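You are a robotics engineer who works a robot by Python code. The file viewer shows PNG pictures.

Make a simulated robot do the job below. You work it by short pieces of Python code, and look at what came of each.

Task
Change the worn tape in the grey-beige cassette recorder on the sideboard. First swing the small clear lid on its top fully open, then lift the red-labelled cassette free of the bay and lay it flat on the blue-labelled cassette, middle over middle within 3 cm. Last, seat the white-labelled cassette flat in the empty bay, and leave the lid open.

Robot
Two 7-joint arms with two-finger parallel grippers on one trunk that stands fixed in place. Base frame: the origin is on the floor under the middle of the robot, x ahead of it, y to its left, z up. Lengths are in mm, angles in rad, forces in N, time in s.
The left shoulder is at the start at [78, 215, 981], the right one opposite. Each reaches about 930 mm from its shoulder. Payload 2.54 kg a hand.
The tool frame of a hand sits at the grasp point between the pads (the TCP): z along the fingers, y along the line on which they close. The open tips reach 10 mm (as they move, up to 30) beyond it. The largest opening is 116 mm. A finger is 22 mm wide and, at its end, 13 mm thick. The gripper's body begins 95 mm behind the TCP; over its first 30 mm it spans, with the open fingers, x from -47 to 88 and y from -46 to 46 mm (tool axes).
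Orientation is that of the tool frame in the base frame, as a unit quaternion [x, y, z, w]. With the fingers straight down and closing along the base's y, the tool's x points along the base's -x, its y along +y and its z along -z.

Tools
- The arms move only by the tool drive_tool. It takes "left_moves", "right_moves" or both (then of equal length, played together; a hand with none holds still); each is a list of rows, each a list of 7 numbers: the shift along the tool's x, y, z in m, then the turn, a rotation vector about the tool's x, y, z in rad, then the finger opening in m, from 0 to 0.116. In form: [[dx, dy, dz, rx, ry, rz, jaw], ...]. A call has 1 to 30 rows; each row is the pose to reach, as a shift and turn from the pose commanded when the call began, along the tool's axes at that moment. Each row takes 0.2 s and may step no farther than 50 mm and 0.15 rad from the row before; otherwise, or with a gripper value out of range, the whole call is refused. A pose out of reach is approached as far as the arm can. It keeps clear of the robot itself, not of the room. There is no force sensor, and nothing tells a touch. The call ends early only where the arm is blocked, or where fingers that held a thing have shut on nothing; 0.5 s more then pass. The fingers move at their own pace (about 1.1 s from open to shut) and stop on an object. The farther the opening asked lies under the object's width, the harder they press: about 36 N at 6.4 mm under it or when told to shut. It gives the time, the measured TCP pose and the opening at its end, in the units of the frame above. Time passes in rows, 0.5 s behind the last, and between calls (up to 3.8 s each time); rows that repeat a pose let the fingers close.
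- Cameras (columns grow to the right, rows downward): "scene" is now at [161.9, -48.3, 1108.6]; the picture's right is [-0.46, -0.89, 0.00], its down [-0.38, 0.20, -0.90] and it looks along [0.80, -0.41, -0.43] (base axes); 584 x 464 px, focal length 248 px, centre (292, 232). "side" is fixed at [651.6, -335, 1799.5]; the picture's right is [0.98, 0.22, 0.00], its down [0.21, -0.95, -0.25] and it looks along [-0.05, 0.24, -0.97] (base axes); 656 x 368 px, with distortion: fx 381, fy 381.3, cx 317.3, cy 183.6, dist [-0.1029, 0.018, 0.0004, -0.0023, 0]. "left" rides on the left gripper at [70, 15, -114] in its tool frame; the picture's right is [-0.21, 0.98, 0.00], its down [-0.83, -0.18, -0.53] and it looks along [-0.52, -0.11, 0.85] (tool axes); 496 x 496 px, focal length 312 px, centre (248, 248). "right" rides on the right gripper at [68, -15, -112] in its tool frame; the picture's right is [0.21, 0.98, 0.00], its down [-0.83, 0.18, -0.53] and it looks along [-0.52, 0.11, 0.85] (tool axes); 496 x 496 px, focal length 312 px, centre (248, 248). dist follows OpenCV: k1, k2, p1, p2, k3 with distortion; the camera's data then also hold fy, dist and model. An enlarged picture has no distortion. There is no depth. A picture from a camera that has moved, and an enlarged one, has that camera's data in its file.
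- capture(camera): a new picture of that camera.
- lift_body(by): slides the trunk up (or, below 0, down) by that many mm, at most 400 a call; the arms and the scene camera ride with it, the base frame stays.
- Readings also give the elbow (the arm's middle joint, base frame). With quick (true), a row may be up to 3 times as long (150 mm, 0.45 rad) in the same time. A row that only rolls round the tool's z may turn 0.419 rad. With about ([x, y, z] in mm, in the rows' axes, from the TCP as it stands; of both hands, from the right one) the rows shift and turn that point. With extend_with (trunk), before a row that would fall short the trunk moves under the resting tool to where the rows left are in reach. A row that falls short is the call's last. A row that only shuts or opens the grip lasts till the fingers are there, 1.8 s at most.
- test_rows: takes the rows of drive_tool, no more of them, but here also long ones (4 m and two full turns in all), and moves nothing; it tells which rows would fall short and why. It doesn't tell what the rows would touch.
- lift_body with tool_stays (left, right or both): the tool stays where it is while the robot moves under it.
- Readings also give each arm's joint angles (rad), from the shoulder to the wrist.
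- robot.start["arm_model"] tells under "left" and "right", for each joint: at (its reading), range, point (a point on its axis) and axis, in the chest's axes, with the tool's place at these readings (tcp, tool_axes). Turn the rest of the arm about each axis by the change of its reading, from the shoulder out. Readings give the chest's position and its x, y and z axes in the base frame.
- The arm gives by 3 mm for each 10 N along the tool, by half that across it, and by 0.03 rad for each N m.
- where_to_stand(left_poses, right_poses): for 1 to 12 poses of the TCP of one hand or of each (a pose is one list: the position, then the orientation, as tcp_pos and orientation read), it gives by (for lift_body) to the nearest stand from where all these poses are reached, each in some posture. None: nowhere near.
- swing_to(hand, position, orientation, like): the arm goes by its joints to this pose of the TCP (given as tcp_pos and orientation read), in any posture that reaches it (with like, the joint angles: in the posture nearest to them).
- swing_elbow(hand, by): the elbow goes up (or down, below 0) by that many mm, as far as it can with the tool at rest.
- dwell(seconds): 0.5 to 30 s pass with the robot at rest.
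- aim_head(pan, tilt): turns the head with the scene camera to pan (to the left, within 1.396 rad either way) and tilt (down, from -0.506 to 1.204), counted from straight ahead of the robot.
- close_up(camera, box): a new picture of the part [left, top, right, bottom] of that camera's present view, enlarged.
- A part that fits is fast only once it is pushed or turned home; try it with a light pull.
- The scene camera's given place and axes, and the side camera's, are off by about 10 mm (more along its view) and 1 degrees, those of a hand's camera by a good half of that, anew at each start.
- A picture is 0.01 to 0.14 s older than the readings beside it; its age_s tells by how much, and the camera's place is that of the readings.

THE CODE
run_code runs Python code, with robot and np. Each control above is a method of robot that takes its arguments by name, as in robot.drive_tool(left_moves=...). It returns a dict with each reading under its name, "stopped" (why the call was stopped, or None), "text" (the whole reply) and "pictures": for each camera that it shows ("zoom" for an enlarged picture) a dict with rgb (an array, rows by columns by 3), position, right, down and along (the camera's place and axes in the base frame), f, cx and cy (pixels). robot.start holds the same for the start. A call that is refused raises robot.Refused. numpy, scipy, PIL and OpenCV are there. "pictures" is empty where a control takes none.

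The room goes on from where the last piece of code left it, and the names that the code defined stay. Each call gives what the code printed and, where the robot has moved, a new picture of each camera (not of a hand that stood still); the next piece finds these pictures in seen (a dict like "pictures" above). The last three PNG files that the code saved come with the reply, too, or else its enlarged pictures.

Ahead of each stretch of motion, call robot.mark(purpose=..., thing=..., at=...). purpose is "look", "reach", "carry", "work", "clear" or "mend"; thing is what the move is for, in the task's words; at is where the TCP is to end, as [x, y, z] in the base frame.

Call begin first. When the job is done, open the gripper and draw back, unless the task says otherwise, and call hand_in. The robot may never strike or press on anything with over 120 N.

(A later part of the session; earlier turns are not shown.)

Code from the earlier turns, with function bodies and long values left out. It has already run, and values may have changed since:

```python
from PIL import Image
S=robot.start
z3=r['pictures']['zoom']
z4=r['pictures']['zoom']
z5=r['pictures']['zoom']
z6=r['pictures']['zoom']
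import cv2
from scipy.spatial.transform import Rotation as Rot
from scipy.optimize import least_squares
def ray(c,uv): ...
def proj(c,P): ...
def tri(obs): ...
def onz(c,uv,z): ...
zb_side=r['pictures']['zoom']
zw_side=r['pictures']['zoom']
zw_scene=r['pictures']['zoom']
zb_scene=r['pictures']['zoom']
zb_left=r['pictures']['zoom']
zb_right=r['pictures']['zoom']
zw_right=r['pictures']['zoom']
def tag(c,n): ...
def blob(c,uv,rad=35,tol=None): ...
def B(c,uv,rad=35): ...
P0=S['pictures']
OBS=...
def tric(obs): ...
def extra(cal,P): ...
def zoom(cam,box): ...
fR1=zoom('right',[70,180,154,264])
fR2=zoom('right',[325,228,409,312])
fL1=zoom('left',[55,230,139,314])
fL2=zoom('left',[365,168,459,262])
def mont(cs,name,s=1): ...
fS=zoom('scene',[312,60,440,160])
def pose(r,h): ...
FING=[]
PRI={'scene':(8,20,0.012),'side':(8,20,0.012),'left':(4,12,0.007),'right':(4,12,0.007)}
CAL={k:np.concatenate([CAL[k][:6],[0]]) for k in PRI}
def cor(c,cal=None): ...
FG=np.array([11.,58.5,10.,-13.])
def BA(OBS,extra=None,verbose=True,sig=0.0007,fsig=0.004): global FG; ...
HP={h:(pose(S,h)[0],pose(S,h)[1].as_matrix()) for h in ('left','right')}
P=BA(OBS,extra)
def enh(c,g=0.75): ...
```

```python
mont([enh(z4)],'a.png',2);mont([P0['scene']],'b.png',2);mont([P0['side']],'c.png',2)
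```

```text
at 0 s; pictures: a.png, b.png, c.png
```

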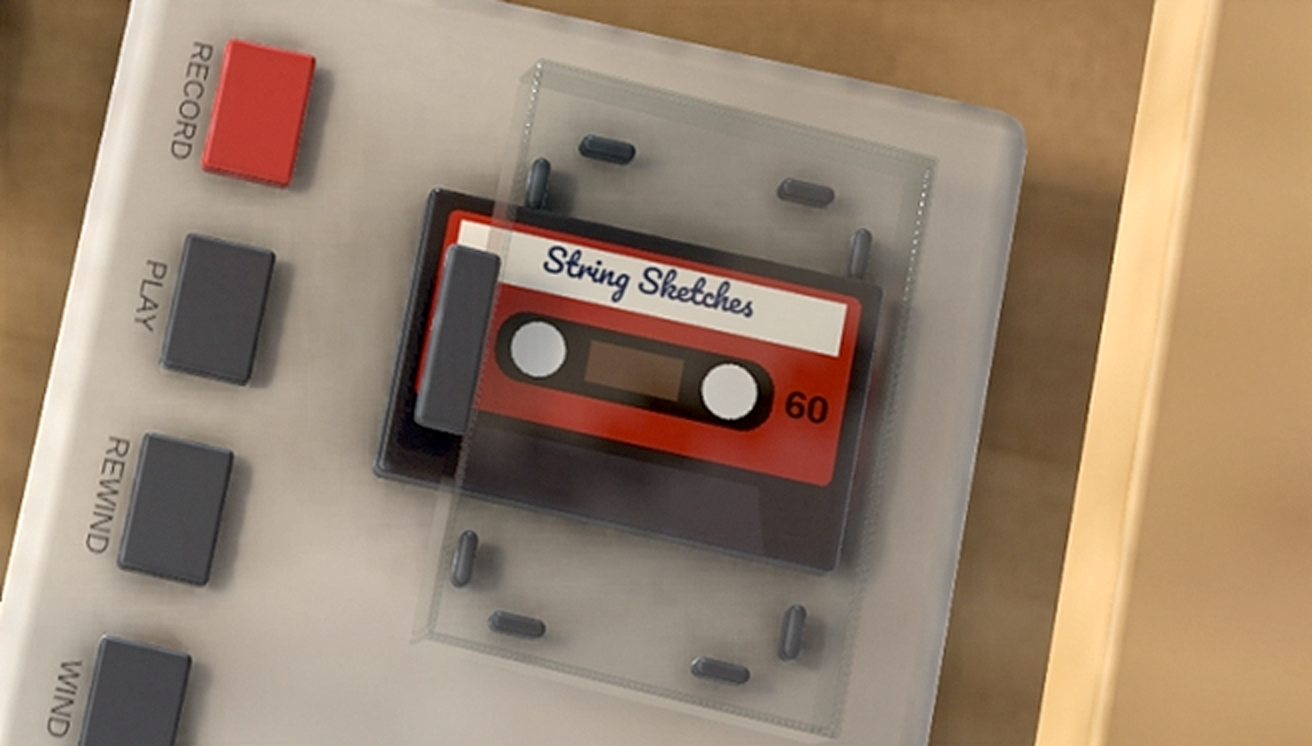

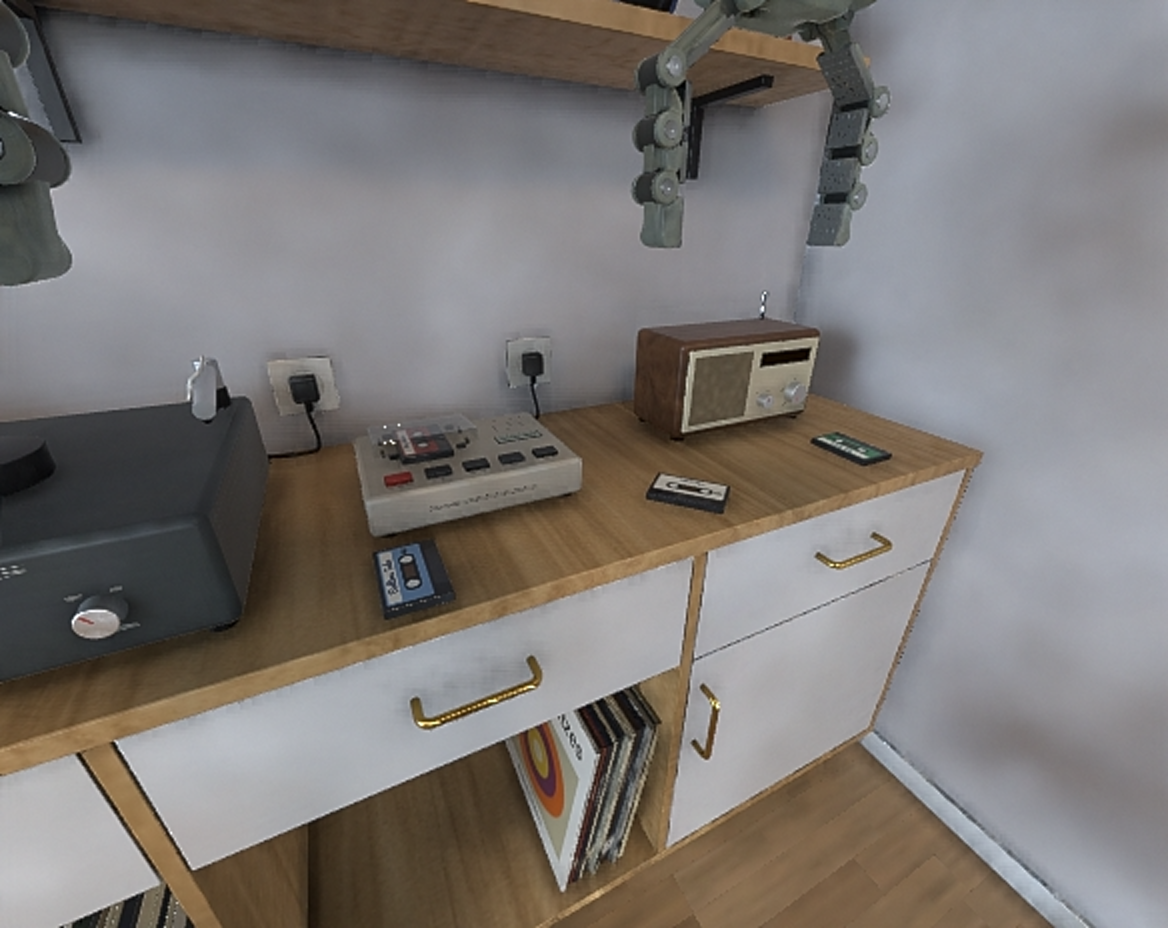

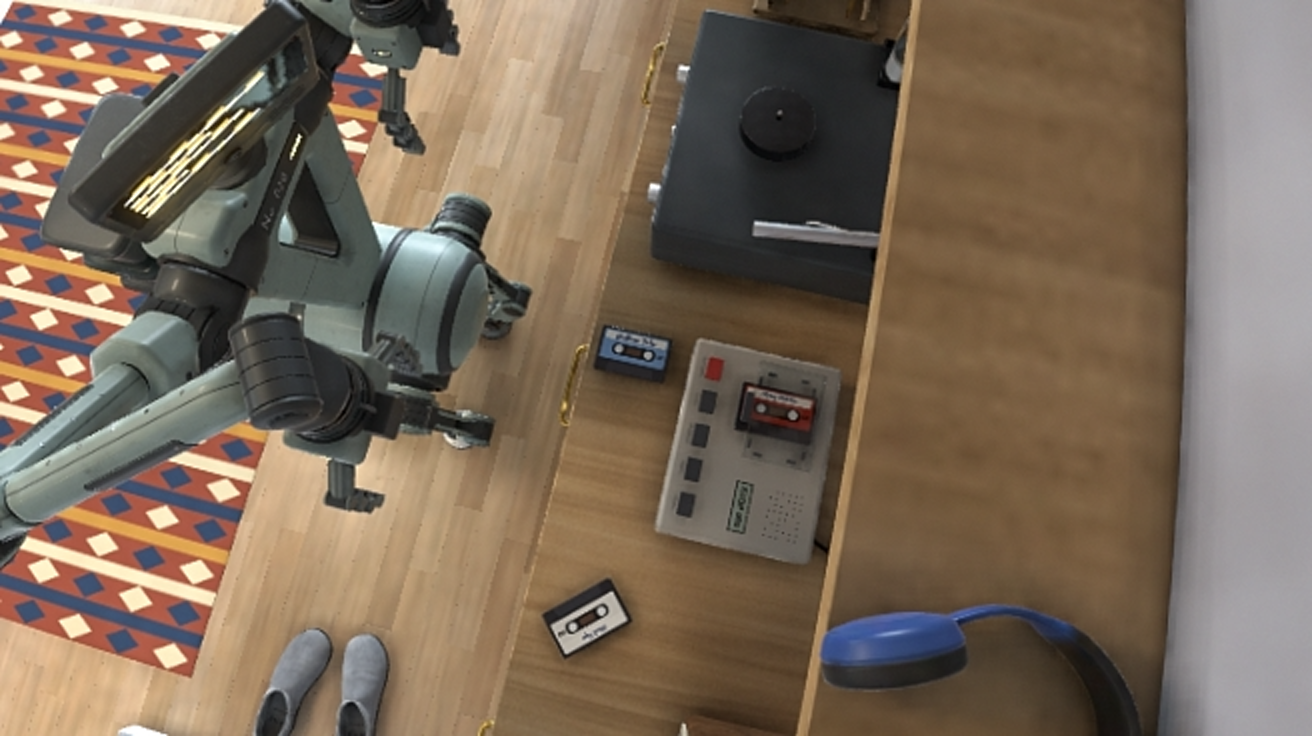

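```python
def H(c,u,v): return (c,(u/2,v/2))
G={
'lid_FL_top':[H(z5,117,503),H(z3,952,530),H(z6,850,425),H(z4,540,60)],
'lid_FR_top':[H(z5,1068,353),H(z3,187,422),H(z6,65,541),H(z4,428,637)],
'lid_BL_top':[H(z5,67,353),H(z3,780,806),H(z4,936,157)],
'lid_BR_top':[H(z5,927,228),H(z3,78,716),H(z6,274,788),H(z4,836,738)],
'lid_FL_bot':[H(z5,135,620),H(z3,940,446),H(z6,855,334),H(z4,521,77)],
'lid_FR_bot':[H(z5,1083,463),H(z3,190,339),H(z6,84,440),H(z4,411,643)],
'lid_BR_bot':[H(z3,90,630),H(z6,292,686)],
'tab_FL':[H(z5,478,480),H(z3,714,449),H(z6,559,425),H(z4,452,243)],
'tab_FR':[H(z5,775,430),H(z3,474,413),H(z6,309,458),H(z4,416,424)],
'tab_BL':[H(z5,464,458),H(z3,699,489),H(z6,576,459),H(z4,502,256)],
'tab_BR':[H(z5,756,408),H(z3,459,456),H(z6,331,499),H(z4,464,435)],
'peg_FL':[H(z5,310,620),H(z6,742,340),H(z4,538,186)],
'peg_FR':[H(z5,923,516),H(z3,306,356),H(z6,242,411),H(z4,464,558)],
'peg_BR':[H(z5,813,352),H(z3,210,625),H(z6,386,657),H(z4,793,632)],
'peg_BL':[H(z5,247,440),H(z6,859,595),H(z4,860,256)],
'peg_LF':[H(z5,210,597),H(z3,831,485),H(z6,833,382),H(z4,607,149)],
'peg_LB':[H(z5,175,484),H(z3,753,647),H(z6,904,540),H(z4,806,192)],
'peg_RF':[H(z5,979,469),H(z3,220,400),H(z6,204,469),H(z4,517,624)],
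'peg_RB':[H(z5,908,370),H(z3,163,568),H(z6,296,621),H(z4,720,670)],
'red_FL_top':[H(z5,377,630),H(z3,800,361),H(z6,661,296),H(z4,432,186)],
'red_FR_top':[H(z5,858,548),H(z3,427,305),H(z6,270,350),H(z4,375,470)],
'red_BR_top':[H(z5,713,317),H(z6,471,700),H(z4,835,569)],
'red_BL_top':[H(z5,283,380),H(z3,628,729),H(z4,881,286)],
'red_FL_bot':[H(z5,386,697),H(z3,792,313),H(z6,662,243)],
'red_FR_bot':[H(z5,863,611),H(z3,421,260),H(z6,282,297)],
'blue_FL_top':[(zb_side,(236,104)),(zb_scene,(171,370)),(zb_left,(319,118))],
'blue_FR_top':[(zb_side,(206,232)),(zb_scene,(431,294)),(zb_left,(101,157)),(zb_right,(229,93))],
'blue_BR_top':[(zb_side,(418,278)),(zb_scene,(356,102)),(zb_left,(216,410))],
'blue_BL_top':[(zb_side,(446,149)),(zb_scene,(134,154)),(zb_right,(307,405))],
'blue_FL_bot':[(zb_scene,(179,400)),(zb_left,(321,99))],
'blue_FR_bot':[(zb_scene,(435,324)),(zb_left,(108,137)),(zb_right,(221,75))],
'w1':[(zw_side,(198,175)),(zw_scene,(400,291))],
'w2':[(zw_side,(396,62)),(zw_scene,(166,247)),(zw_right,(408,351))],
'w3':[(zw_side,(464,192)),(zw_scene,(203,186)),(zw_right,(260,428))],
'w4':[(zw_side,(265,308)),(zw_scene,(419,225))],
'w2b':[(zw_scene,(166,265)),(zw_right,(412,336))],
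}
Q={}
for k,o in G.items():
    Q[k],e=tric(o); print(k,Q[k].round(1),e.round(1))
def plane(c,a,b):
    o,d1=ray(cor(c),a);_,d2=ray(cor(c),b);n=np.cross(d1,d2);n/=np.linalg.norm(n);return n,n@o
def line2(p1,p2,y):
    return np.linalg.solve(np.array([p1[0],p2[0],[0,1,0]]),[p1[1],p2[1],y])
pa=plane(P0['scene'],(470/2,0),(820/2,68/2)); pb=plane(P0['side'],(912/2,0),(797/2,735/2))
print('shelf front lower edge',line2(pa,pb,0),line2(pa,pb,-400))
for uv in [(698,339),(841,368),(808,564),(655,530)]: print('rec',onz(cor(P0['side']),np.array(uv)/2,830))
for uv in [(652,232),(870,275)]: print('turntable',onz(cor(P0['side']),np.array(uv)/2,890))
for uv in [(672,0),(495,735)]: print('edge',onz(cor(P0['side']),np.array(uv)/2,778))
for uv in [(275,458),(630,401)]: print('back',onz(cor(P0['scene']),np.array(uv)/2,778))
```

```text
lid_FL_top [748.8 -60.9 862.2] [0.6 0.2 0.8 0. ]
lid_FR_top [ 749.1 -188.5  862.6] [0.6 0.6 0.2 0.3]
lid_BL_top [837.4 -60.3 852.9] [0.2 0.3 0.2]
lid_BR_top [ 837.6 -188.4  853.2] [0.2 0.3 0.4 0.7]
lid_FL_bot [747.1 -60.6 846.8] [0.3 0.2 0.1 0.4]
lid_FR_bot [ 747.2 -188.4  846.8] [0.  0.1 0.2 0.1]
lid_BR_bot [ 834.  -186.8  838. ] [0.2 0.2]
tab_FL [ 738.3 -104.6  862.1] [0.5 0.2 0.7 0.3]
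tab_FR [ 738.1 -144.5  862.2] [0.7 0.3 0.5 0.5]
tab_BL [ 748.8 -104.6  861.3] [0.3 0.6 0.4 0.5]
tab_BR [ 748.5 -144.4  862.1] [0.6 0.3 0.2 0.7]
peg_FL [756.  -82.3 838.7] [0.  0.2 0.2]
peg_FR [ 755.7 -166.6  839.2] [0.1 0.2 0.2 0. ]
peg_BR [ 827.2 -166.7  839.2] [0.2 0.1 0.4 0.1]
peg_BL [827.4 -82.3 838.8] [0.1 0.3 0.3]
peg_LF [769.2 -70.8 839.1] [0.1 0.2 0.2 0.2]
peg_LB [813.5 -70.7 839.1] [0.2 0.2 0.3 0.2]
peg_RF [ 769.3 -178.2  839.2] [0.  0.1 0.3 0.2]
peg_RB [ 813.4 -178.2  839.2] [0.2 0.2 0.2 0.1]
red_FL_top [733.3 -88.9 845.5] [0.1 0.3 0.6 0.5]
red_FR_top [ 733.  -152.7  845.6] [0.2 0.4 0.4 0.7]
red_BR_top [ 832.6 -152.5  845.3] [0.2 0.1 0.1]
red_BL_top [831.9 -89.1 845.5] [0.2 0.1 0.2]
red_FL_bot [732.8 -88.9 836.1] [0.3 0.1 0.2]
red_FR_bot [ 733.3 -152.5  836. ] [0.1 0.1 0.1]
blue_FL_top [531.  -37.6 789.3] [0.6 0.3 0.4]
blue_FR_top [ 531.3 -100.9  789.4] [0.5 0.6 0.7 0.5]
blue_BR_top [ 631.1 -100.9  788.5] [0.5 0.3 0.5]
blue_BL_top [630.7 -37.7 788.9] [0.2 0.2 0.3]
blue_FL_bot [531.  -37.8 780. ] [0. 0.]
blue_FR_bot [ 530.4 -100.8  780.6] [0.4 0.4 0.1]
w1 [ 543.9 -436.3  789.8] [0.2 0.2]
w2 [ 618.  -369.7  789.1] [0.3 0.3 0. ]
w3 [ 659.7 -416.9  790.1] [0.1 0.2 0.3]
w4 [ 586.1 -483.1  789.8] [0.4 0.4]
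w2b [ 618.1 -370.3  779.8] [0.2 0.2]
shelf front lower edge [ 771.799    0.    1301.643] [ 772.145 -400.    1302.327]
rec [663.706 -41.853 830.   ]
rec [858.636 -38.388 830.   ]
rec [ 859.735 -298.756  830.   ]
rec [ 662.368 -299.491  830.   ]
turntable [574.816  69.257 890.   ]
turntable [863.987  74.946 890.   ]
edge [507.824 531.759 778.   ]
edge [ 521.807 -596.345  778.   ]
back [969.676  72.746 778.   ]
back [ 981.826 -564.558  778.   ]
at 0 s; pictures: none, as the robot has not moved
```

```python
from scipy.spatial.transform import Slerp
R0=Rot.from_quat([0,1,0,0])
def ori(p,yaw=0): return Rot.from_euler('z',yaw,degrees=True)*Rot.from_euler('y',-p,degrees=True)*R0
print(ori(50).as_matrix())
def ext(w,L=60.,a=44.7): 
    return 10+np.sqrt(L*L-(a-(116-w)/2)**2)-np.sqrt(L*L-a*a)
HINGE=np.array([836.,-124.5,837.])
def lidpt(u,w,th):
    t=np.radians(th); return HINGE+np.array([-u*np.cos(t)+w*np.sin(t),0,u*np.sin(t)+w*np.cos(t)])
def lidpose(th,p): 
    R=ori(p); return lidpt(96.5,13.5,th)-R.apply([6,0,ext(40)-3.7]),R
def pl(p): return [float(v) for v in list(p[0])+list(p[1].as_quat())]
keys={'lid0':lidpose(6,50),'lid50':lidpose(50,40),'lid90':lidpose(90,33),'lid110':lidpose(110,40),
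 'red':(np.array([783,-121,840.])-ori(22).apply([0,0,27]),ori(22)),
 'blue':(np.array([581,-69,796.])-ori(22).apply([0,0,27]),ori(22)),
 'white':(np.array([602,-426,784.])-ori(22,-48).apply([0,0,18]),ori(22,-48)),
 'bay':(np.array([791.5,-124.5,840.])-ori(22).apply([0,0,18]),ori(22))}
CMD=[pose(S,'right')[0],R0]; JAW=116.
def rows_for(poses,base=None):
    p0,Rb=base or CMD
    return [[float(v) for v in list(Rb.inv().apply(p-p0)/1000)+list((Rb.inv()*R).as_rotvec())+[j/1000]] for p,R,j in poses]
for k,v in keys.items():
    print(k,v[0].round(0),robot.where_to_stand(right_poses=[pl(v)])['text'])
print(robot.where_to_stand(right_poses=[pl(v) for v in keys.values()])['text'])
print(robot.test_rows(right_moves=rows_for([(p,R,60) for p,R in keys.values()]))['text'])
```

```text
[[-0.643  0.     0.766]
 [ 0.     1.     0.   ]
 [-0.766  0.    -0.643]]
lid0 [ 725. -124.  882.] by: 0.0
lid50 [ 772. -124.  943.] by: 0.0
lid90 [ 840. -124.  958.] by: None
lid110 [ 870. -124.  947.] by: None
red [ 773. -121.  865.] by: 0.0
blue [571. -69. 821.] by: 0.0
white [ 597. -421.  801.] by: 0.0
bay [ 785. -124.  857.] by: 0.0
by: None
right hand would fall short: row 2, 3, 4, 5, 6, 8 (row 2: joint 1, 2 at its end (1 is at the shoulder); short by 49.0 mm and 0.105 rad; another posture of the arm reaches the last pose; with extend_with the robot looks for a place from which the rows are in reach)
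at 0 s; pictures: scene, side
```

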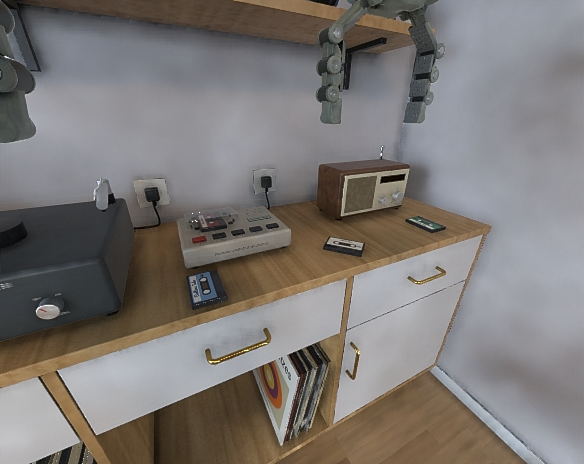

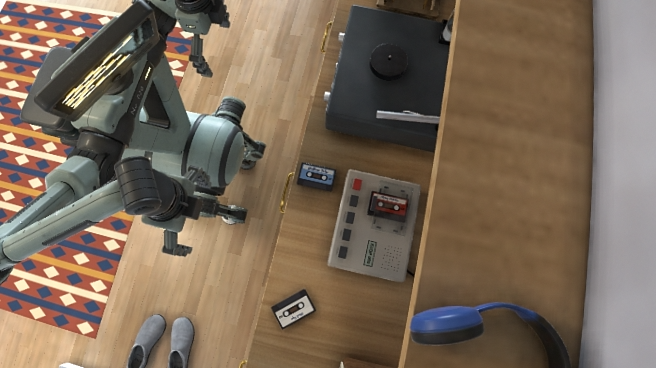

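```python
AM=S['arm_model']['right']; LIM=np.array(AM['range']); CH=np.array(S['chest position'],float)
def fk(q,ch=None,full=False):
    ch=CH if ch is None else ch
    R=np.eye(3);t=np.zeros(3);pts=[]
    for i in range(7):
        a=np.array(AM['axis'][i]);a=a/np.linalg.norm(a);p=np.array(AM['point'][i])
        pts.append(R@p+t+ch)
        Ri=Rot.from_rotvec(a*(q[i]-AM['at'][i])).as_matrix()
        t=t+R@(p-Ri@p);R=R@Ri
    T=R@np.array(AM['tcp'])+t+ch; Rt=Rot.from_matrix(R@np.array(AM['tool_axes']).T)
    return (T,Rt,pts) if full else (T,Rt)
def ik(p,R,q0,ch=None,w=0.5):
    def f(q):
        T,Rt=fk(q,ch);return np.r_[T-p,300*(R.inv()*Rt).as_rotvec(),w*(q-q0)]
    s=least_squares(f,np.clip(q0,LIM[:,0]+1e-3,LIM[:,1]-1e-3),bounds=(LIM[:,0],LIM[:,1]),max_nfev=60)
    return s.x,np.linalg.norm(s.fun[:6])
q0=np.array(S['right_joint angles']); print(fk(q0)[0])
rng=np.random.default_rng(0); sols=[]
for i in range(50):
    q,e=ik(*keys['lid0'],rng.uniform(LIM[:,0],LIM[:,1]),w=0.1)
    if e<1: sols.append(q)
sols.sort(key=lambda q:np.linalg.norm(q-q0))
for q in sols: print(q.round(2),fk(q,full=True)[2][3].round(0),np.linalg.norm(q-q0).round(2))
for th in (90,100,110,120):
    for p in (35,40,45,50,55):
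        v=lidpose(th,p); wr=v[0]-v[1].apply([0,0,235])
        print(th,p,np.linalg.norm(wr-CH-[30,-215,0]).round(0),robot.where_to_stand(right_poses=[pl(v)])['text'])
```

```text
[ 394.884 -278.779 1101.017]
[-1.08  2.57  1.07  1.73 -2.09  0.97 -1.73] [ 351. -392. 1116.] 2.14
[ 1.38  0.61 -1.18  1.73 -2.43  1.41 -2.12] [ 373. -401.  934.] 3.48
[ 1.62  0.66 -1.5   1.73 -2.3   1.27 -1.98] [ 368. -413.  998.] 3.71
[ 1.68  0.66 -1.58  1.73 -2.27  1.23 -1.94] [ 367. -414. 1014.] 3.79
[ 1.73  0.66 -1.64  1.73 -2.25  1.2  -1.92] [ 365. -414. 1027.] 3.85
[ 2.04  0.59 -2.05  1.73 -2.1   0.98 -1.75] [ 353. -395. 1109.] 4.29
[ 2.2   0.49 -2.28  1.73 -2.02  0.83 -1.64] [ 342. -368. 1157.] 4.59
[ 0.81 -0.4   0.1   1.73 -0.39 -1.62 -0.15] [328. -81. 775.] 5.14
[-1.08  2.57  1.06  1.73  1.05 -0.96  1.41] [ 351. -392. 1116.] 5.24
[-1.08  2.57  1.06  1.73  1.05 -0.96  1.41] [ 351. -392. 1116.] 5.24
[-1.08  2.57  1.06  1.73  1.05 -0.96  1.41] [ 351. -392. 1116.] 5.24
[-1.08  2.57  1.06  1.73  1.05 -0.96  1.41] [ 351. -392. 1116.] 5.24
[-1.15  2.54  1.16  1.73  1.02 -1.02  1.37] [ 355. -400. 1096.] 5.25
[-1.15  2.54  1.16  1.73  1.02 -1.02  1.37] [ 355. -400. 1096.] 5.25
[ 0.89  0.14 -0.39  1.73  0.14 -1.7   0.41] [ 362. -257.  778.] 5.36
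[ 0.91  0.18 -0.43  1.73  0.18 -1.69  0.46] [ 364. -271.  785.] 5.38
[ 1.29  0.57 -1.06  1.73  0.65 -1.47  0.95] [ 374. -391.  909.] 5.73
[ 1.3   0.58 -1.07  1.73  0.65 -1.46  0.96] [ 374. -392.  911.] 5.74
[ 1.4   0.62 -1.21  1.73  0.72 -1.4   1.03] [ 373. -403.  939.] 5.82
[ 1.42  0.62 -1.23  1.73  0.73 -1.39  1.04] [ 373. -404.  944.] 5.83
[ 1.46  0.63 -1.28  1.73  0.75 -1.37  1.07] [ 372. -407.  955.] 5.86
[ 1.6   0.65 -1.47  1.73  0.83 -1.28  1.15] [ 369. -413.  993.] 5.99
[ 1.62  0.66 -1.5   1.73  0.84 -1.27  1.17] [ 368. -414.  998.] 6.01
[ 1.67  0.66 -1.56  1.73  0.87 -1.24  1.19] [ 367. -414. 1012.] 6.06
[ 2.06  0.57 -2.08  1.73  1.05 -0.96  1.41] [ 351. -391. 1117.] 6.46
[ 2.13  0.54 -2.17  1.73  1.08 -0.9   1.45] [ 347. -382. 1135.] 6.54
[ 2.35  0.34 -2.53  1.73  1.2  -0.63  1.63] [ 327. -320. 1206.] 6.87
[ 2.37  0.32 -2.55  1.73  1.21 -0.61  1.64] [ 326. -314. 1211.] 6.9
[ 0.81 -0.4   0.1   1.73  2.75  1.62  2.99] [328. -81. 775.] 7.15
90 35 654.0 by: 0.0
90 40 633.0 by: 0.0
90 45 613.0 by: 0.0
90 50 595.0 by: 0.0
90 55 577.0 by: 0.0
100 35 669.0 by: None
100 40 648.0 by: 0.0
100 45 628.0 by: 0.0
100 50 610.0 by: 0.0
100 55 593.0 by: 0.0
110 35 683.0 by: None
110 40 662.0 by: None
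110 45 642.0 by: 0.0
110 50 624.0 by: 0.0
110 55 607.0 by: 0.0
120 35 694.0 by: None
120 40 674.0 by: None
120 45 654.0 by: 0.0
120 50 636.0 by: 0.0
120 55 619.0 by: 0.0
at 0 s; pictures: scene, side
```

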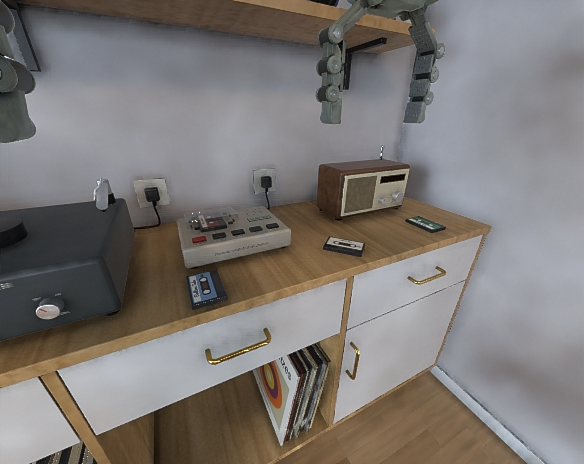

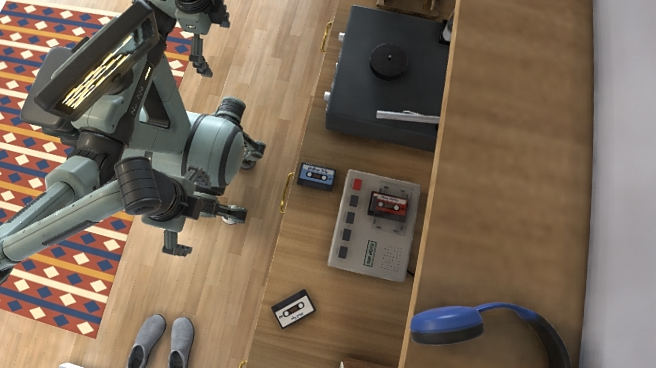

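```python
g0=lidpose(6,48)
pre=(g0[0]-g0[1].apply([0,0,130]),g0[1]); print(pre[0])
for like in ([1.6,0.85,-1.6,2.1,-2.2,1.3,-2.0],[2.0,0.8,-2.0,2.1,-2.0,1.1,-1.8],[1.2,0.7,-1.2,2.1,-2.4,1.5,-2.2]):
    q1,e=ik(*pre,np.array(like)); print(q1.round(2),e)
    for s in np.linspace(0,1,9):
        T,Rt,pts=fk(q0+(q1-q0)*s,full=True)
        a=pre[0]-CMD[0]; t=np.clip((T-CMD[0])@a/(a@a),0,1)
        print(' ',s,T.round(0),'off',np.linalg.norm(T-CMD[0]-t*a).round(0),'z',Rt.apply([0,0,1]).round(2),'elbow',pts[3].round(0),'wrist',pts[5].round(0))
for uv,z in [((672,436),778),((800,413),778),((641,420),778)]: print('radio',onz(cor(P0['scene']),np.array(uv)/2,z))
print('side wall',onz(cor(P0['scene']),(875/2,745/2),0),onz(cor(P0['scene']),(1060/2,925/2),0))
```

```text
[ 629.598 -124.5    969.29 ]
[ 1.83  0.74 -1.44  1.98 -2.06  1.49 -1.91] 0.0004967665589857084
  0.0 [ 395. -279. 1101.] off 2.0 z [ 0.  0. -1.] elbow [ 118. -452. 1238.] wrist [ 395. -279. 1336.]
  0.125 [ 395. -380. 1082.] off 104.0 z [ 0.14  0.05 -0.99] elbow [  67. -502. 1184.] wrist [ 362. -392. 1315.]
  0.25 [ 400. -446. 1034.] off 182.0 z [ 0.23  0.1  -0.97] elbow [  46. -539. 1115.] wrist [ 346. -471. 1262.]
  0.375 [ 426. -468.  974.] off 232.0 z [ 0.29  0.15 -0.95] elbow [  58. -560. 1044.] wrist [ 358. -504. 1196.]
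  0.5 [ 472. -445.  924.] off 251.0 z [ 0.33  0.18 -0.93] elbow [ 102. -566.  987.] wrist [ 395. -488. 1142.]
  0.625 [ 529. -385.  900.] off 229.0 z [ 0.38  0.18 -0.91] elbow [ 166. -555.  957.] wrist [ 440. -428. 1113.]
  0.75 [ 580. -302.  904.] off 170.0 z [ 0.46  0.14 -0.88] elbow [ 237. -528.  959.] wrist [ 472. -334. 1110.]
  0.875 [ 614. -211.  931.] off 88.0 z [ 0.58  0.07 -0.81] elbow [ 299. -488.  994.] wrist [ 477. -227. 1121.]
  1.0 [ 630. -125.  969.] off 0.0 z [ 0.74  0.   -0.67] elbow [ 341. -437. 1054.] wrist [ 455. -125. 1127.]
[ 2.2   0.72 -1.88  1.98 -1.91  1.24 -1.8 ] 0.00038215770469952973
  0.0 [ 395. -279. 1101.] off 2.0 z [ 0.  0. -1.] elbow [ 118. -452. 1238.] wrist [ 395. -279. 1336.]
  0.125 [ 395. -383. 1082.] off 107.0 z [ 0.16  0.08 -0.98] elbow [  59. -503. 1182.] wrist [ 356. -403. 1313.]
  0.25 [ 404. -446. 1031.] off 184.0 z [ 0.28  0.17 -0.95] elbow [  36. -540. 1108.] wrist [ 339. -486. 1253.]
  0.375 [ 438. -456.  969.] off 227.0 z [ 0.34  0.25 -0.91] elbow [  54. -561. 1036.] wrist [ 358. -514. 1182.]
  0.5 [ 492. -414.  924.] off 230.0 z [ 0.38  0.3  -0.88] elbow [ 106. -565.  985.] wrist [ 404. -485. 1130.]
  0.625 [ 549. -337.  908.] off 189.0 z [ 0.41  0.3  -0.86] elbow [ 177. -553.  971.] wrist [ 452. -408. 1110.]
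  0.75 [ 590. -248.  917.] off 122.0 z [ 0.48  0.24 -0.84] elbow [ 246. -524.  997.] wrist [ 478. -305. 1116.]
  0.875 [ 615. -171.  939.] off 53.0 z [ 0.59  0.14 -0.79] elbow [ 294. -483. 1058.] wrist [ 475. -203. 1126.]
  1.0 [ 630. -125.  969.] off 0.0 z [ 0.74  0.   -0.67] elbow [ 307. -431. 1139.] wrist [ 455. -125. 1127.]
[ 1.47  0.64 -1.01  1.98 -2.26  1.74 -2.08] 0.0005522052482950226
  0.0 [ 395. -279. 1101.] off 2.0 z [ 0.  0. -1.] elbow [ 118. -452. 1238.] wrist [ 395. -279. 1336.]
  0.125 [ 396. -379. 1080.] off 104.0 z [ 0.12  0.03 -0.99] elbow [  76. -504. 1182.] wrist [ 367. -386. 1313.]
  0.25 [ 400. -447. 1032.] off 184.0 z [ 0.2   0.06 -0.98] elbow [  59. -541. 1111.] wrist [ 354. -461. 1262.]
  0.375 [ 421. -476.  972.] off 239.0 z [ 0.24  0.09 -0.97] elbow [  72. -562. 1038.] wrist [ 365. -496. 1199.]
  0.5 [ 463. -462.  918.] off 267.0 z [ 0.28  0.1  -0.95] elbow [ 112. -565.  974.] wrist [ 397. -486. 1142.]
  0.625 [ 518. -412.  887.] off 255.0 z [ 0.34  0.09 -0.94] elbow [ 172. -550.  930.] wrist [ 439. -433. 1107.]
  0.75 [ 573. -332.  888.] off 202.0 z [ 0.43  0.06 -0.9 ] elbow [ 244. -518.  913.] wrist [ 472. -347. 1099.]
  0.875 [ 614. -234.  918.] off 114.0 z [ 0.57  0.02 -0.82] elbow [ 313. -471.  926.] wrist [ 480. -238. 1111.]
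  1.0 [ 630. -125.  969.] off 0.0 z [ 0.74  0.   -0.67] elbow [ 370. -411.  964.] wrist [ 455. -125. 1127.]
radio [ 787.799 -532.209  778.   ]
radio [ 780.567 -829.155  778.   ]
radio [ 877.03  -525.506  778.   ]
side wall [  530.942 -1014.789     0.   ] [  164.608 -1000.499     0.   ]
at 0 s; pictures: none, as the robot has not moved
```

```python
robot.mark(purpose='reach',thing='small clear lid',at=[float(v) for v in g0[0]])
q1,e=ik(*pre,np.array([2.2,0.72,-1.88,1.98,-1.91,1.24,-1.8]))
try:
    r=robot.swing_to(hand='right',position=[float(v) for v in pre[0]],orientation=[float(v) for v in pre[1].as_quat()],like=[float(v) for v in q1])
    print(r['text']); CMD=[pre[0].copy(),pre[1]]; last=r
except robot.Refused as ex: print('refused',ex)
```

```text
time_s: 5.2
left_tcp_pos: [322.4, 84.7, 1097.3]
left_orientation: [0.0, 1.0, -0.001, 0.0]
left_grip_width: 116.1
left_joint angles: [2.227, 0.56, -1.197, 1.85, -0.754, 2.011, -1.546]
left_elbow: [315.4, 384.7, 1173.9]
right_tcp_pos: [629.0, -124.5, 969.4]
right_orientation: [-0.001, 0.914, -0.001, 0.406]
right_grip_width: 115.9
right_joint angles: [2.161, 0.724, -1.836, 1.972, -1.923, 1.262, -1.815]
right_elbow: [307.8, -430.0, 1129.8]
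trunk travel left (down, up): [-218.0, 71.0]
chest position: [49.3, -0.9, 981.9]
chest axes: [[1.0, 0.0, 0.0], [0.0, 1.0, -0.0001], [0.0, 0.0001, 1.0]]
head pan, tilt: [-0.475, 0.445]
at 5 s; pictures: scene, right, side
```

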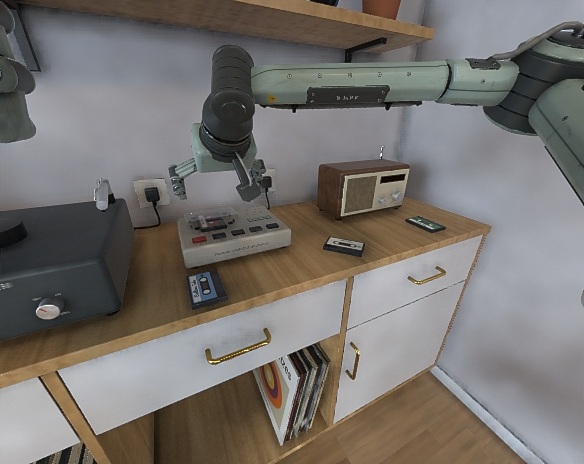

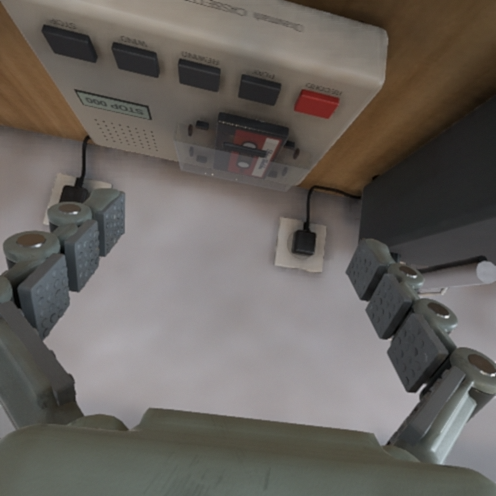

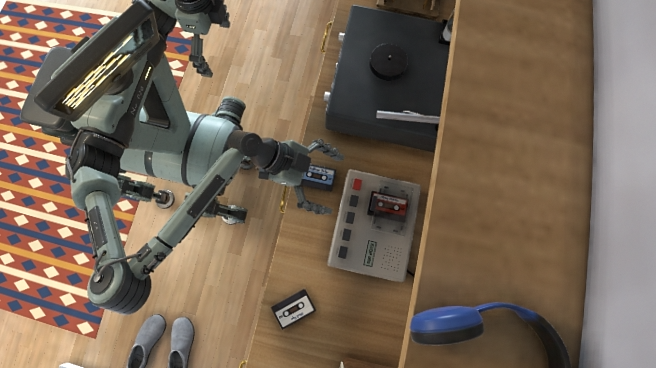

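```python
def over(c,pts,name=None,s=2,lines=(),e=True):
    im=cv2.resize(enh(c) if e else c['rgb'],None,fx=s,fy=s,interpolation=cv2.INTER_CUBIC); cc=cor(c)
    for p in pts:
        u,v=proj(cc,p)*s
        if abs(u)<1e4 and abs(v)<1e4: cv2.drawMarker(im,(int(u),int(v)),(0,255,0),cv2.MARKER_CROSS,9,1)
    for L in lines:
        uv=(proj(cc,np.array(L))*s).astype(np.int32); cv2.polylines(im,[uv],False,(255,255,0),1,cv2.LINE_AA)
    if name: Image.fromarray(im).save(name)
    return im
a1=zoom('right',[165,70,315,220]); a2=zoom('right',[55,55,175,175])
over(a1,list(Q.values())+list(P.values()),'a.png'); over(a2,list(P.values()),'b.png')
a3=zoom('side',[260,125,400,225])
p,R=pose(last,'right')
over(a3,[p+R.apply([sx*FG[0],sy*FG[1],z]) for sx in(1,-1) for sy in (1,-1) for z in FG[2:]],'c.png');
```

```text
at 5 s; pictures: a.png, b.png, c.png
```

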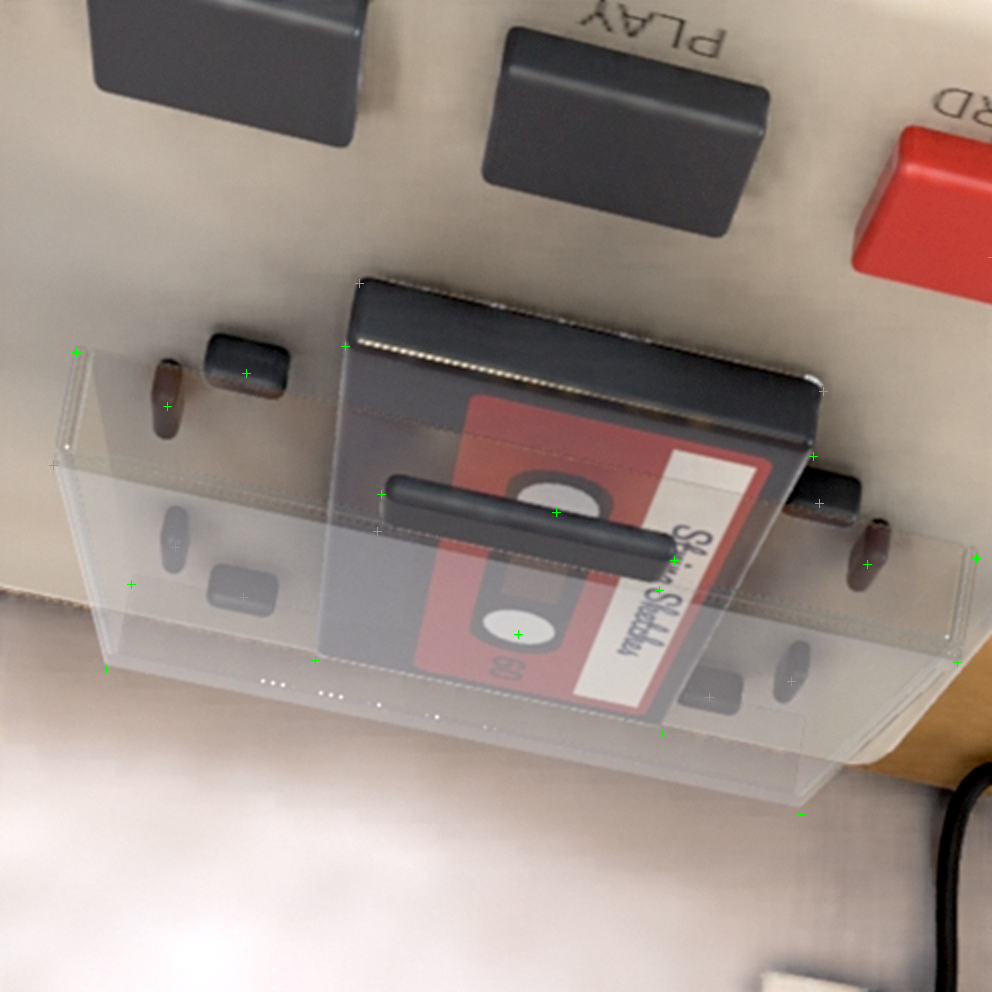

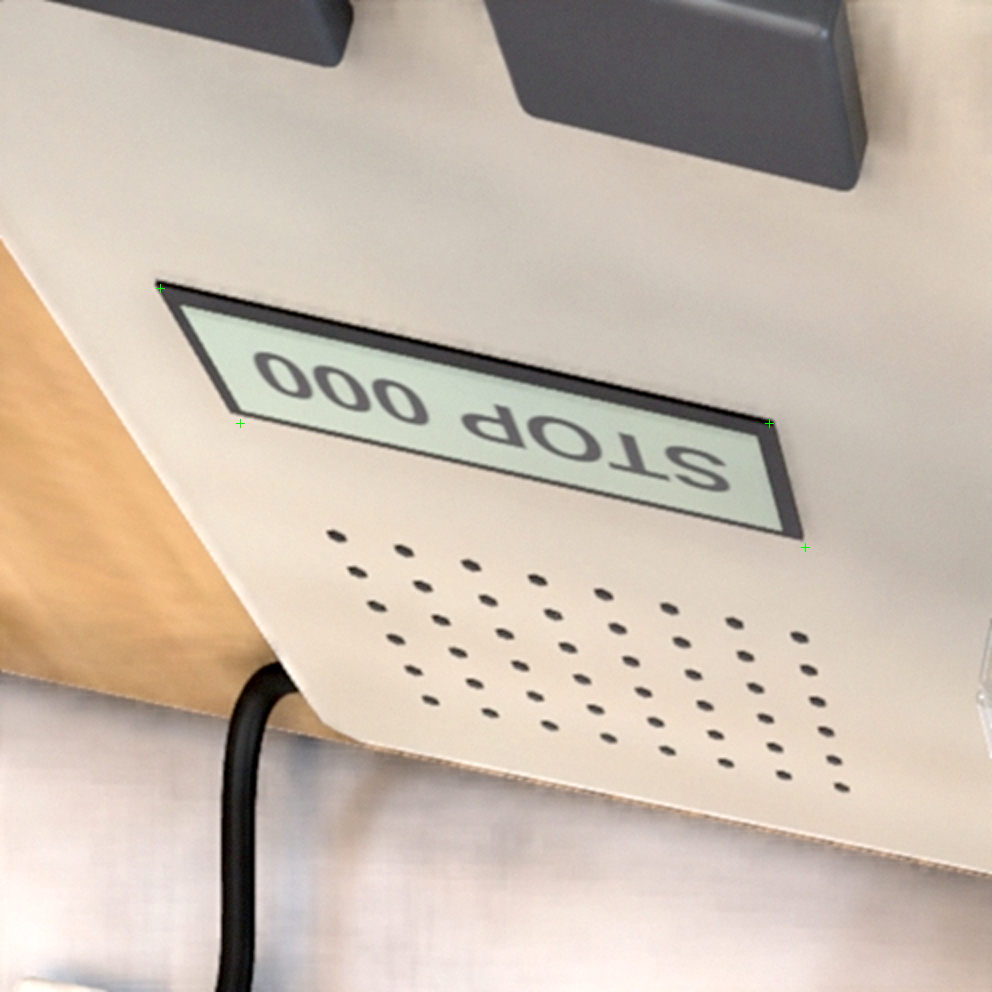

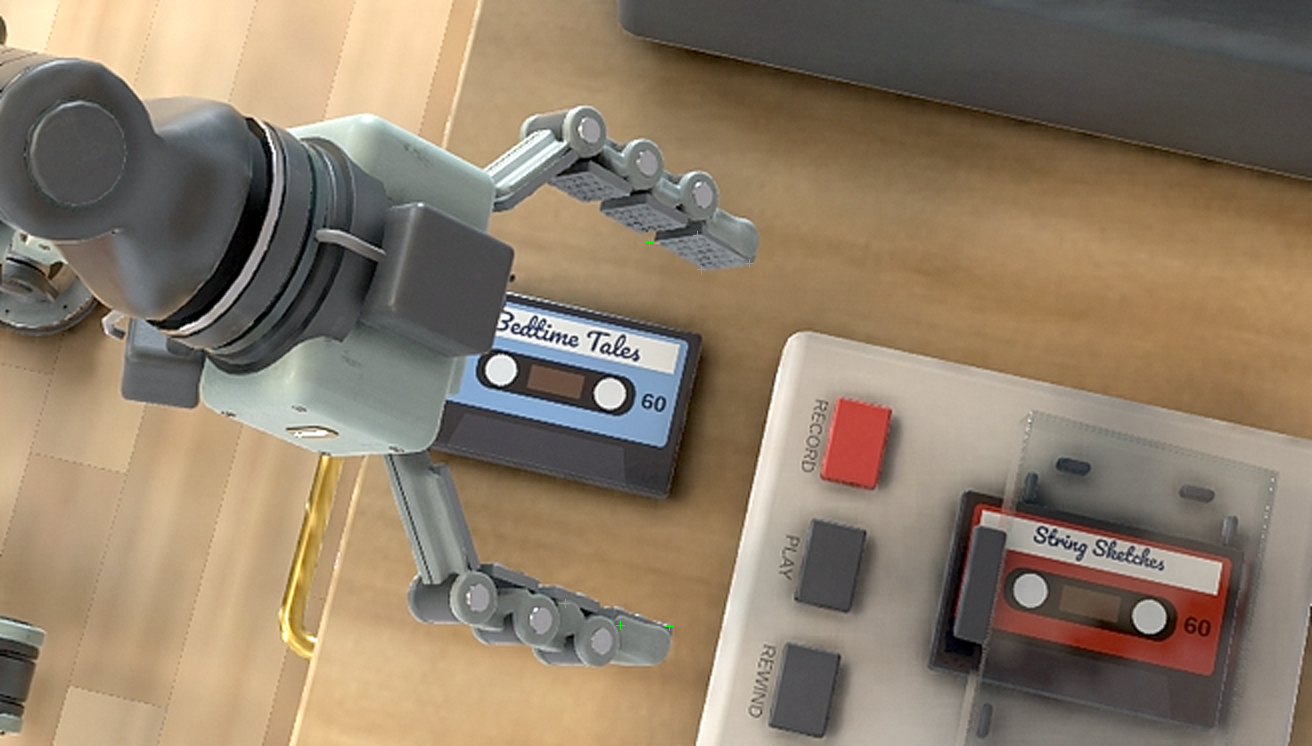

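```python
OBS['r_hub_back'].append(B(a1,(259.5,313.5)))
for k,uv in {'peg_FR':(247,366),'peg_RF':(167,398),'peg_RB':(175,540),'peg_BR':(242,590),'peg_LF':(868,555),'peg_LB':(792,672),
  'lid_FL_top':(957,652),'lid_FR_top':(55,459),'lid_BL_top':(801,806),'lid_BR_top':(105,664),'lid_FL_bot':(978,549),'lid_FR_bot':(76,345),
  'tab_FL':(676,549),'tab_FR':(384,487),'tab_BL':(661,583),'tab_BR':(378,523),'red_FR_top':(348,340),'red_FL_top':(815,447),'red_BL_top':(663,725),'red_BR_top':(317,654)}.items():
    G[k].append(H(a1,*uv))
for k in G:
    if k.startswith('peg'): OBS[k]=G[k]
for k,uv in {'disp_FL':(773,423),'disp_FR':(155,285),'disp_BR':(231,411),'disp_BL':(803,540)}.items(): OBS[k].append(H(a2,*uv))
P=BA(OBS,extra)
for k,o in G.items():
    Q[k],e=tric(o)
    if not k.startswith('peg'): print(k,Q[k].round(1),e.round(1))
def ease(n): 
    t=np.arange(1,n+1)/n; return 0.5-0.5*np.cos(np.pi*t)
def seg(a,b,n,j0=None,j1=None,ss=None):
    ss=ease(n) if ss is None else ss
    sl=Slerp([0,1],Rot.concatenate([a[1],b[1]]))
    return [(a[0]+(b[0]-a[0])*s,sl(min(1,s)),j0+(j1-j0)*s) for s in ss]
def show(r):
    p,R=pose(r,'right')
    print('t',r['time_s'],'stopped',r['stopped'],'tcp',p,'err',(p-CMD[0]).round(1),'rot',((R*CMD[1].inv()).as_rotvec()).round(3),'grip',r['right_grip_width'],'q',r['right_joint angles'],'elbow',r['right_elbow'],'chest',r['chest position'])
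def test(poses): 
    t=robot.test_rows(right_moves=rows_for(poses))['text']; print(t); return t
def go(poses,**kw):
    global CMD,JAW,last
    r=robot.drive_tool(right_moves=rows_for(poses),**kw); last=r
    CMD=[poses[-1][0].copy(),poses[-1][1]]; JAW=poses[-1][2]; show(r)
    if r['stopped']: print(r['text'])
    return r
near=(g0[0]-g0[1].apply([0,0,25]),g0[1])
path=seg(CMD,near,6,52,52)
test(path+[(*lidpose(th,np.interp(th,[6,80,90,100,110],[48,37,37,41,45])),52) for th in (6,20,35,50,65,80,90,100,110)])
```

```text
scene [ 3.915 13.341 -9.412] [ -2.166 -11.206 -17.857   0.064]
side [-0.098  1.962 -8.864] [-3.985 -8.928 -4.006 -0.349]
left [ 3.491  0.338 12.229] [-0.035 -3.141  1.829 -0.389]
right [  2.448   3.349 -16.503] [12.968  6.057  5.573 -0.056]
finger [ 10.909  58.744  10.447 -13.009] [0.2 0.7 0.5 0.6 0.5 0.3 0.5 0.4 0.3 0.6 0.3 0.4 0.4 0.5 0.3 0.6 0.1 0.2 0.1 0.1 0.3 0.6]
r_hub_back [ 804.  -119.9  844.4] sd [1.9 0.5 0.9] res [0.2 0.1 0.2 0.2 0.1]
r_hub_front [ 762.3 -120.2  844.6] sd [1.9 0.6 1. ] res [0. 0.]
b_hub_front [559.7 -68.6 788.9] sd [1.5 0.6 1. ] res [0.2 0.1 0.2 0.1]
b_hub_back [601.5 -68.6 788.8] sd [1.6 0.6 1. ] res [0.3 0.1 0.2 0.1]
w_hub_back [ 618.2 -414.3  788.9] sd [1.7 1.  1.1] res [0.1 0.2 0.1]
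w_hub_front [ 587.  -442.2  788.9] sd [1.7 1.2 1.1] res [0.1 0.1]
disp_FL [ 749.2 -216.3  834.5] sd [1.7 0.6 0.9] res [0.9 1.1 0.3 0.4 0.6]
disp_FR [ 750.4 -280.6  834.5] sd [1.7 0.8 0.9] res [0.3 0.4 0.7 0.2 0.4]
disp_BR [ 772.9 -280.5  834.6] sd [1.8 0.8 0.9] res [0.9 0.9 0.9 0.5 0.4]
disp_BL [ 772.5 -216.2  834.5] sd [1.8 0.6 0.9] res [0.5 0.  0.6 0.4 0. ]
record [694.2 -79.6 838. ] sd [1.7 0.5 1. ] res [0.1 0.9 0.6 1. ]
peg_FL [756.2 -82.7 837.2] sd [1.8 0.6 1. ] res [0.1 0.1 0.1]
peg_FR [ 755.9 -167.   837.7] sd [1.8 0.5 0.9] res [0.1 0.2 0.1 0.2 0.1]
peg_BR [ 827.3 -167.2  837.4] sd [2.  0.6 0.9] res [0.2 0.1 0.1 0.1 0.1]
peg_BL [827.6 -82.7 837.1] sd [2.  0.6 1. ] res [0.1 0.1 0.2]
peg_LF [769.4 -71.2 837.4] sd [1.8 0.5 0.8] res [0.1 0.2 0.1 0.1 0.1]
peg_LB [813.8 -71.1 837.2] sd [1.9 0.5 0.9] res [0.1 0.3 0.1 0.1 0.2]
peg_RF [ 769.4 -178.6  837.6] sd [1.8 0.5 0.9] res [0.1 0.1 0.1 0.1 0.1]
peg_RB [ 813.6 -178.6  837.6] sd [1.9 0.6 0.9] res [0.1 0.1 0.1 0.1 0.1]
lid_FL_top [749.1 -61.2 860.6] [0.8 0.3 0.7 0.1 0.3]
lid_FR_top [ 749.3 -188.8  861.2] [0.6 0.7 0.3 0.4 0.3]
lid_BL_top [837.7 -60.8 851.1] [0.2 0.3 0.2 0.2]
lid_BR_top [ 837.7 -188.9  851.6] [0.2 0.2 0.6 0.8 0.1]
lid_FL_bot [747.3 -60.9 845.2] [0.3 0.2 0.1 0.5 0.3]
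lid_FR_bot [ 747.4 -188.8  845.4] [0.  0.  0.1 0.1 0.1]
lid_BR_bot [ 834.5 -187.3  836.2] [0.1 0.1]
tab_FL [ 738.5 -105.   860.5] [0.6 0.3 0.8 0.4 0.3]
tab_FR [ 738.3 -144.8  860.7] [0.7 0.5 0.5 0.6 0.3]
tab_BL [ 749.  -104.9  859.9] [0.4 0.4 0.4 0.6 0.2]
tab_BR [ 748.6 -144.7  860.6] [0.6 0.3 0.3 0.7 0.1]
red_FL_top [733.5 -89.2 844. ] [0.2 0.4 0.7 0.6 0.2]
red_FR_top [ 733.2 -153.   844.2] [0.2 0.2 0.4 0.9 0.4]
red_BR_top [ 832.8 -152.8  843.7] [0.4 0.3 0.1 0.2]
red_BL_top [832.1 -89.5 843.7] [0.3 0.2 0.3 0.3]
red_FL_bot [733.2 -89.3 834.5] [0.2 0.  0.2]
red_FR_bot [ 733.5 -152.9  834.5] [0.1 0.  0.1]
blue_FL_top [531.  -37.9 788. ] [0.6 0.4 0.4]
blue_FR_top [ 531.3 -101.3  788.3] [0.6 0.6 0.8 0.5]
blue_BR_top [ 631.2 -101.3  787.1] [0.5 0.3 0.5]
blue_BL_top [630.9 -38.1 787.5] [0.1 0.2 0.3]
blue_FL_bot [530.7 -38.1 779. ] [0. 0.]
blue_FR_bot [ 530.3 -101.2  779.5] [0.4 0.5 0.1]
w1 [ 543.6 -436.7  788.9] [0.3 0.3]
w2 [ 617.7 -370.1  788.1] [0.3 0.3 0.1]
w3 [ 659.4 -417.3  788.9] [0.  0.2 0.2]
w4 [ 585.8 -483.5  788.9] [0.4 0.4]
w2b [ 617.7 -370.6  778.9] [0.1 0.1]
every row is in reach
at 5 s; pictures: scene, side
```

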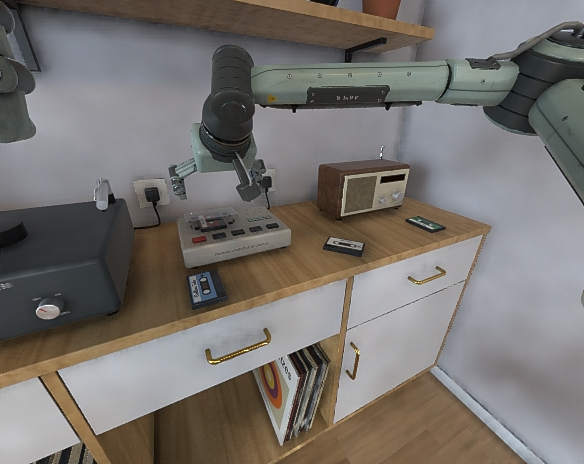

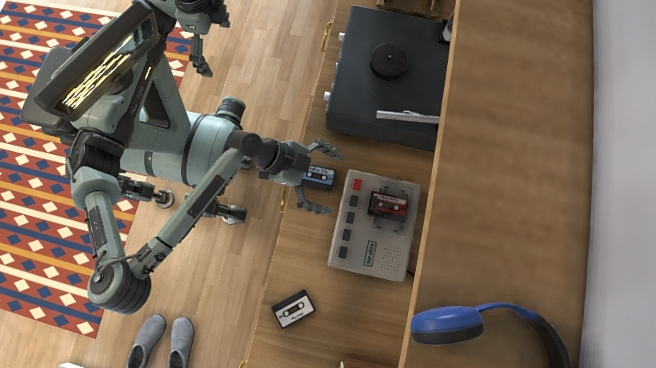

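```python
HINGE=np.array([836.1,-124.9,835.4])
g0=lidpose(6.2,48)
near=(g0[0]-g0[1].apply([0,0,20]),g0[1])
robot.mark(purpose='reach',thing='small clear lid',at=[float(v) for v in g0[0]])
r=go(seg(CMD,near,6,52,52))
b1=zoom('right',[150,150,330,330])
def padlines(r,w=None,e=None):
    p,R=pose(r,'right'); w=w or r['right_grip_width']; e=e or ext(w)
    return [[p+R.apply([sx*FG[0],sy*(w/2+0.75),e+0.4-dz]) for sx,dz in((1,0),(-1,0),(-1,23.4),(1,23.4),(1,0))] for sy in (1,-1)]
over(b1,list(Q.values()),'a.png',lines=padlines(r));
b2=zoom('side',[330,165,420,240]); over(b2,[],'b.png',lines=padlines(r));
```

```text
t 6.8 stopped None tcp [ 712.8 -125.6  894.3] err [ 1.3 -0.7 -0.1] rot [ 0.004  0.002 -0.   ] grip 51.5 q [1.97, 0.637, -1.897, 1.749, -2.073, 1.091, -1.843] elbow [349.9, -406.6, 1089.1] chest [49.3, -1.0, 981.9]
at 7 s; pictures: scene, right, side, a.png, b.png
```

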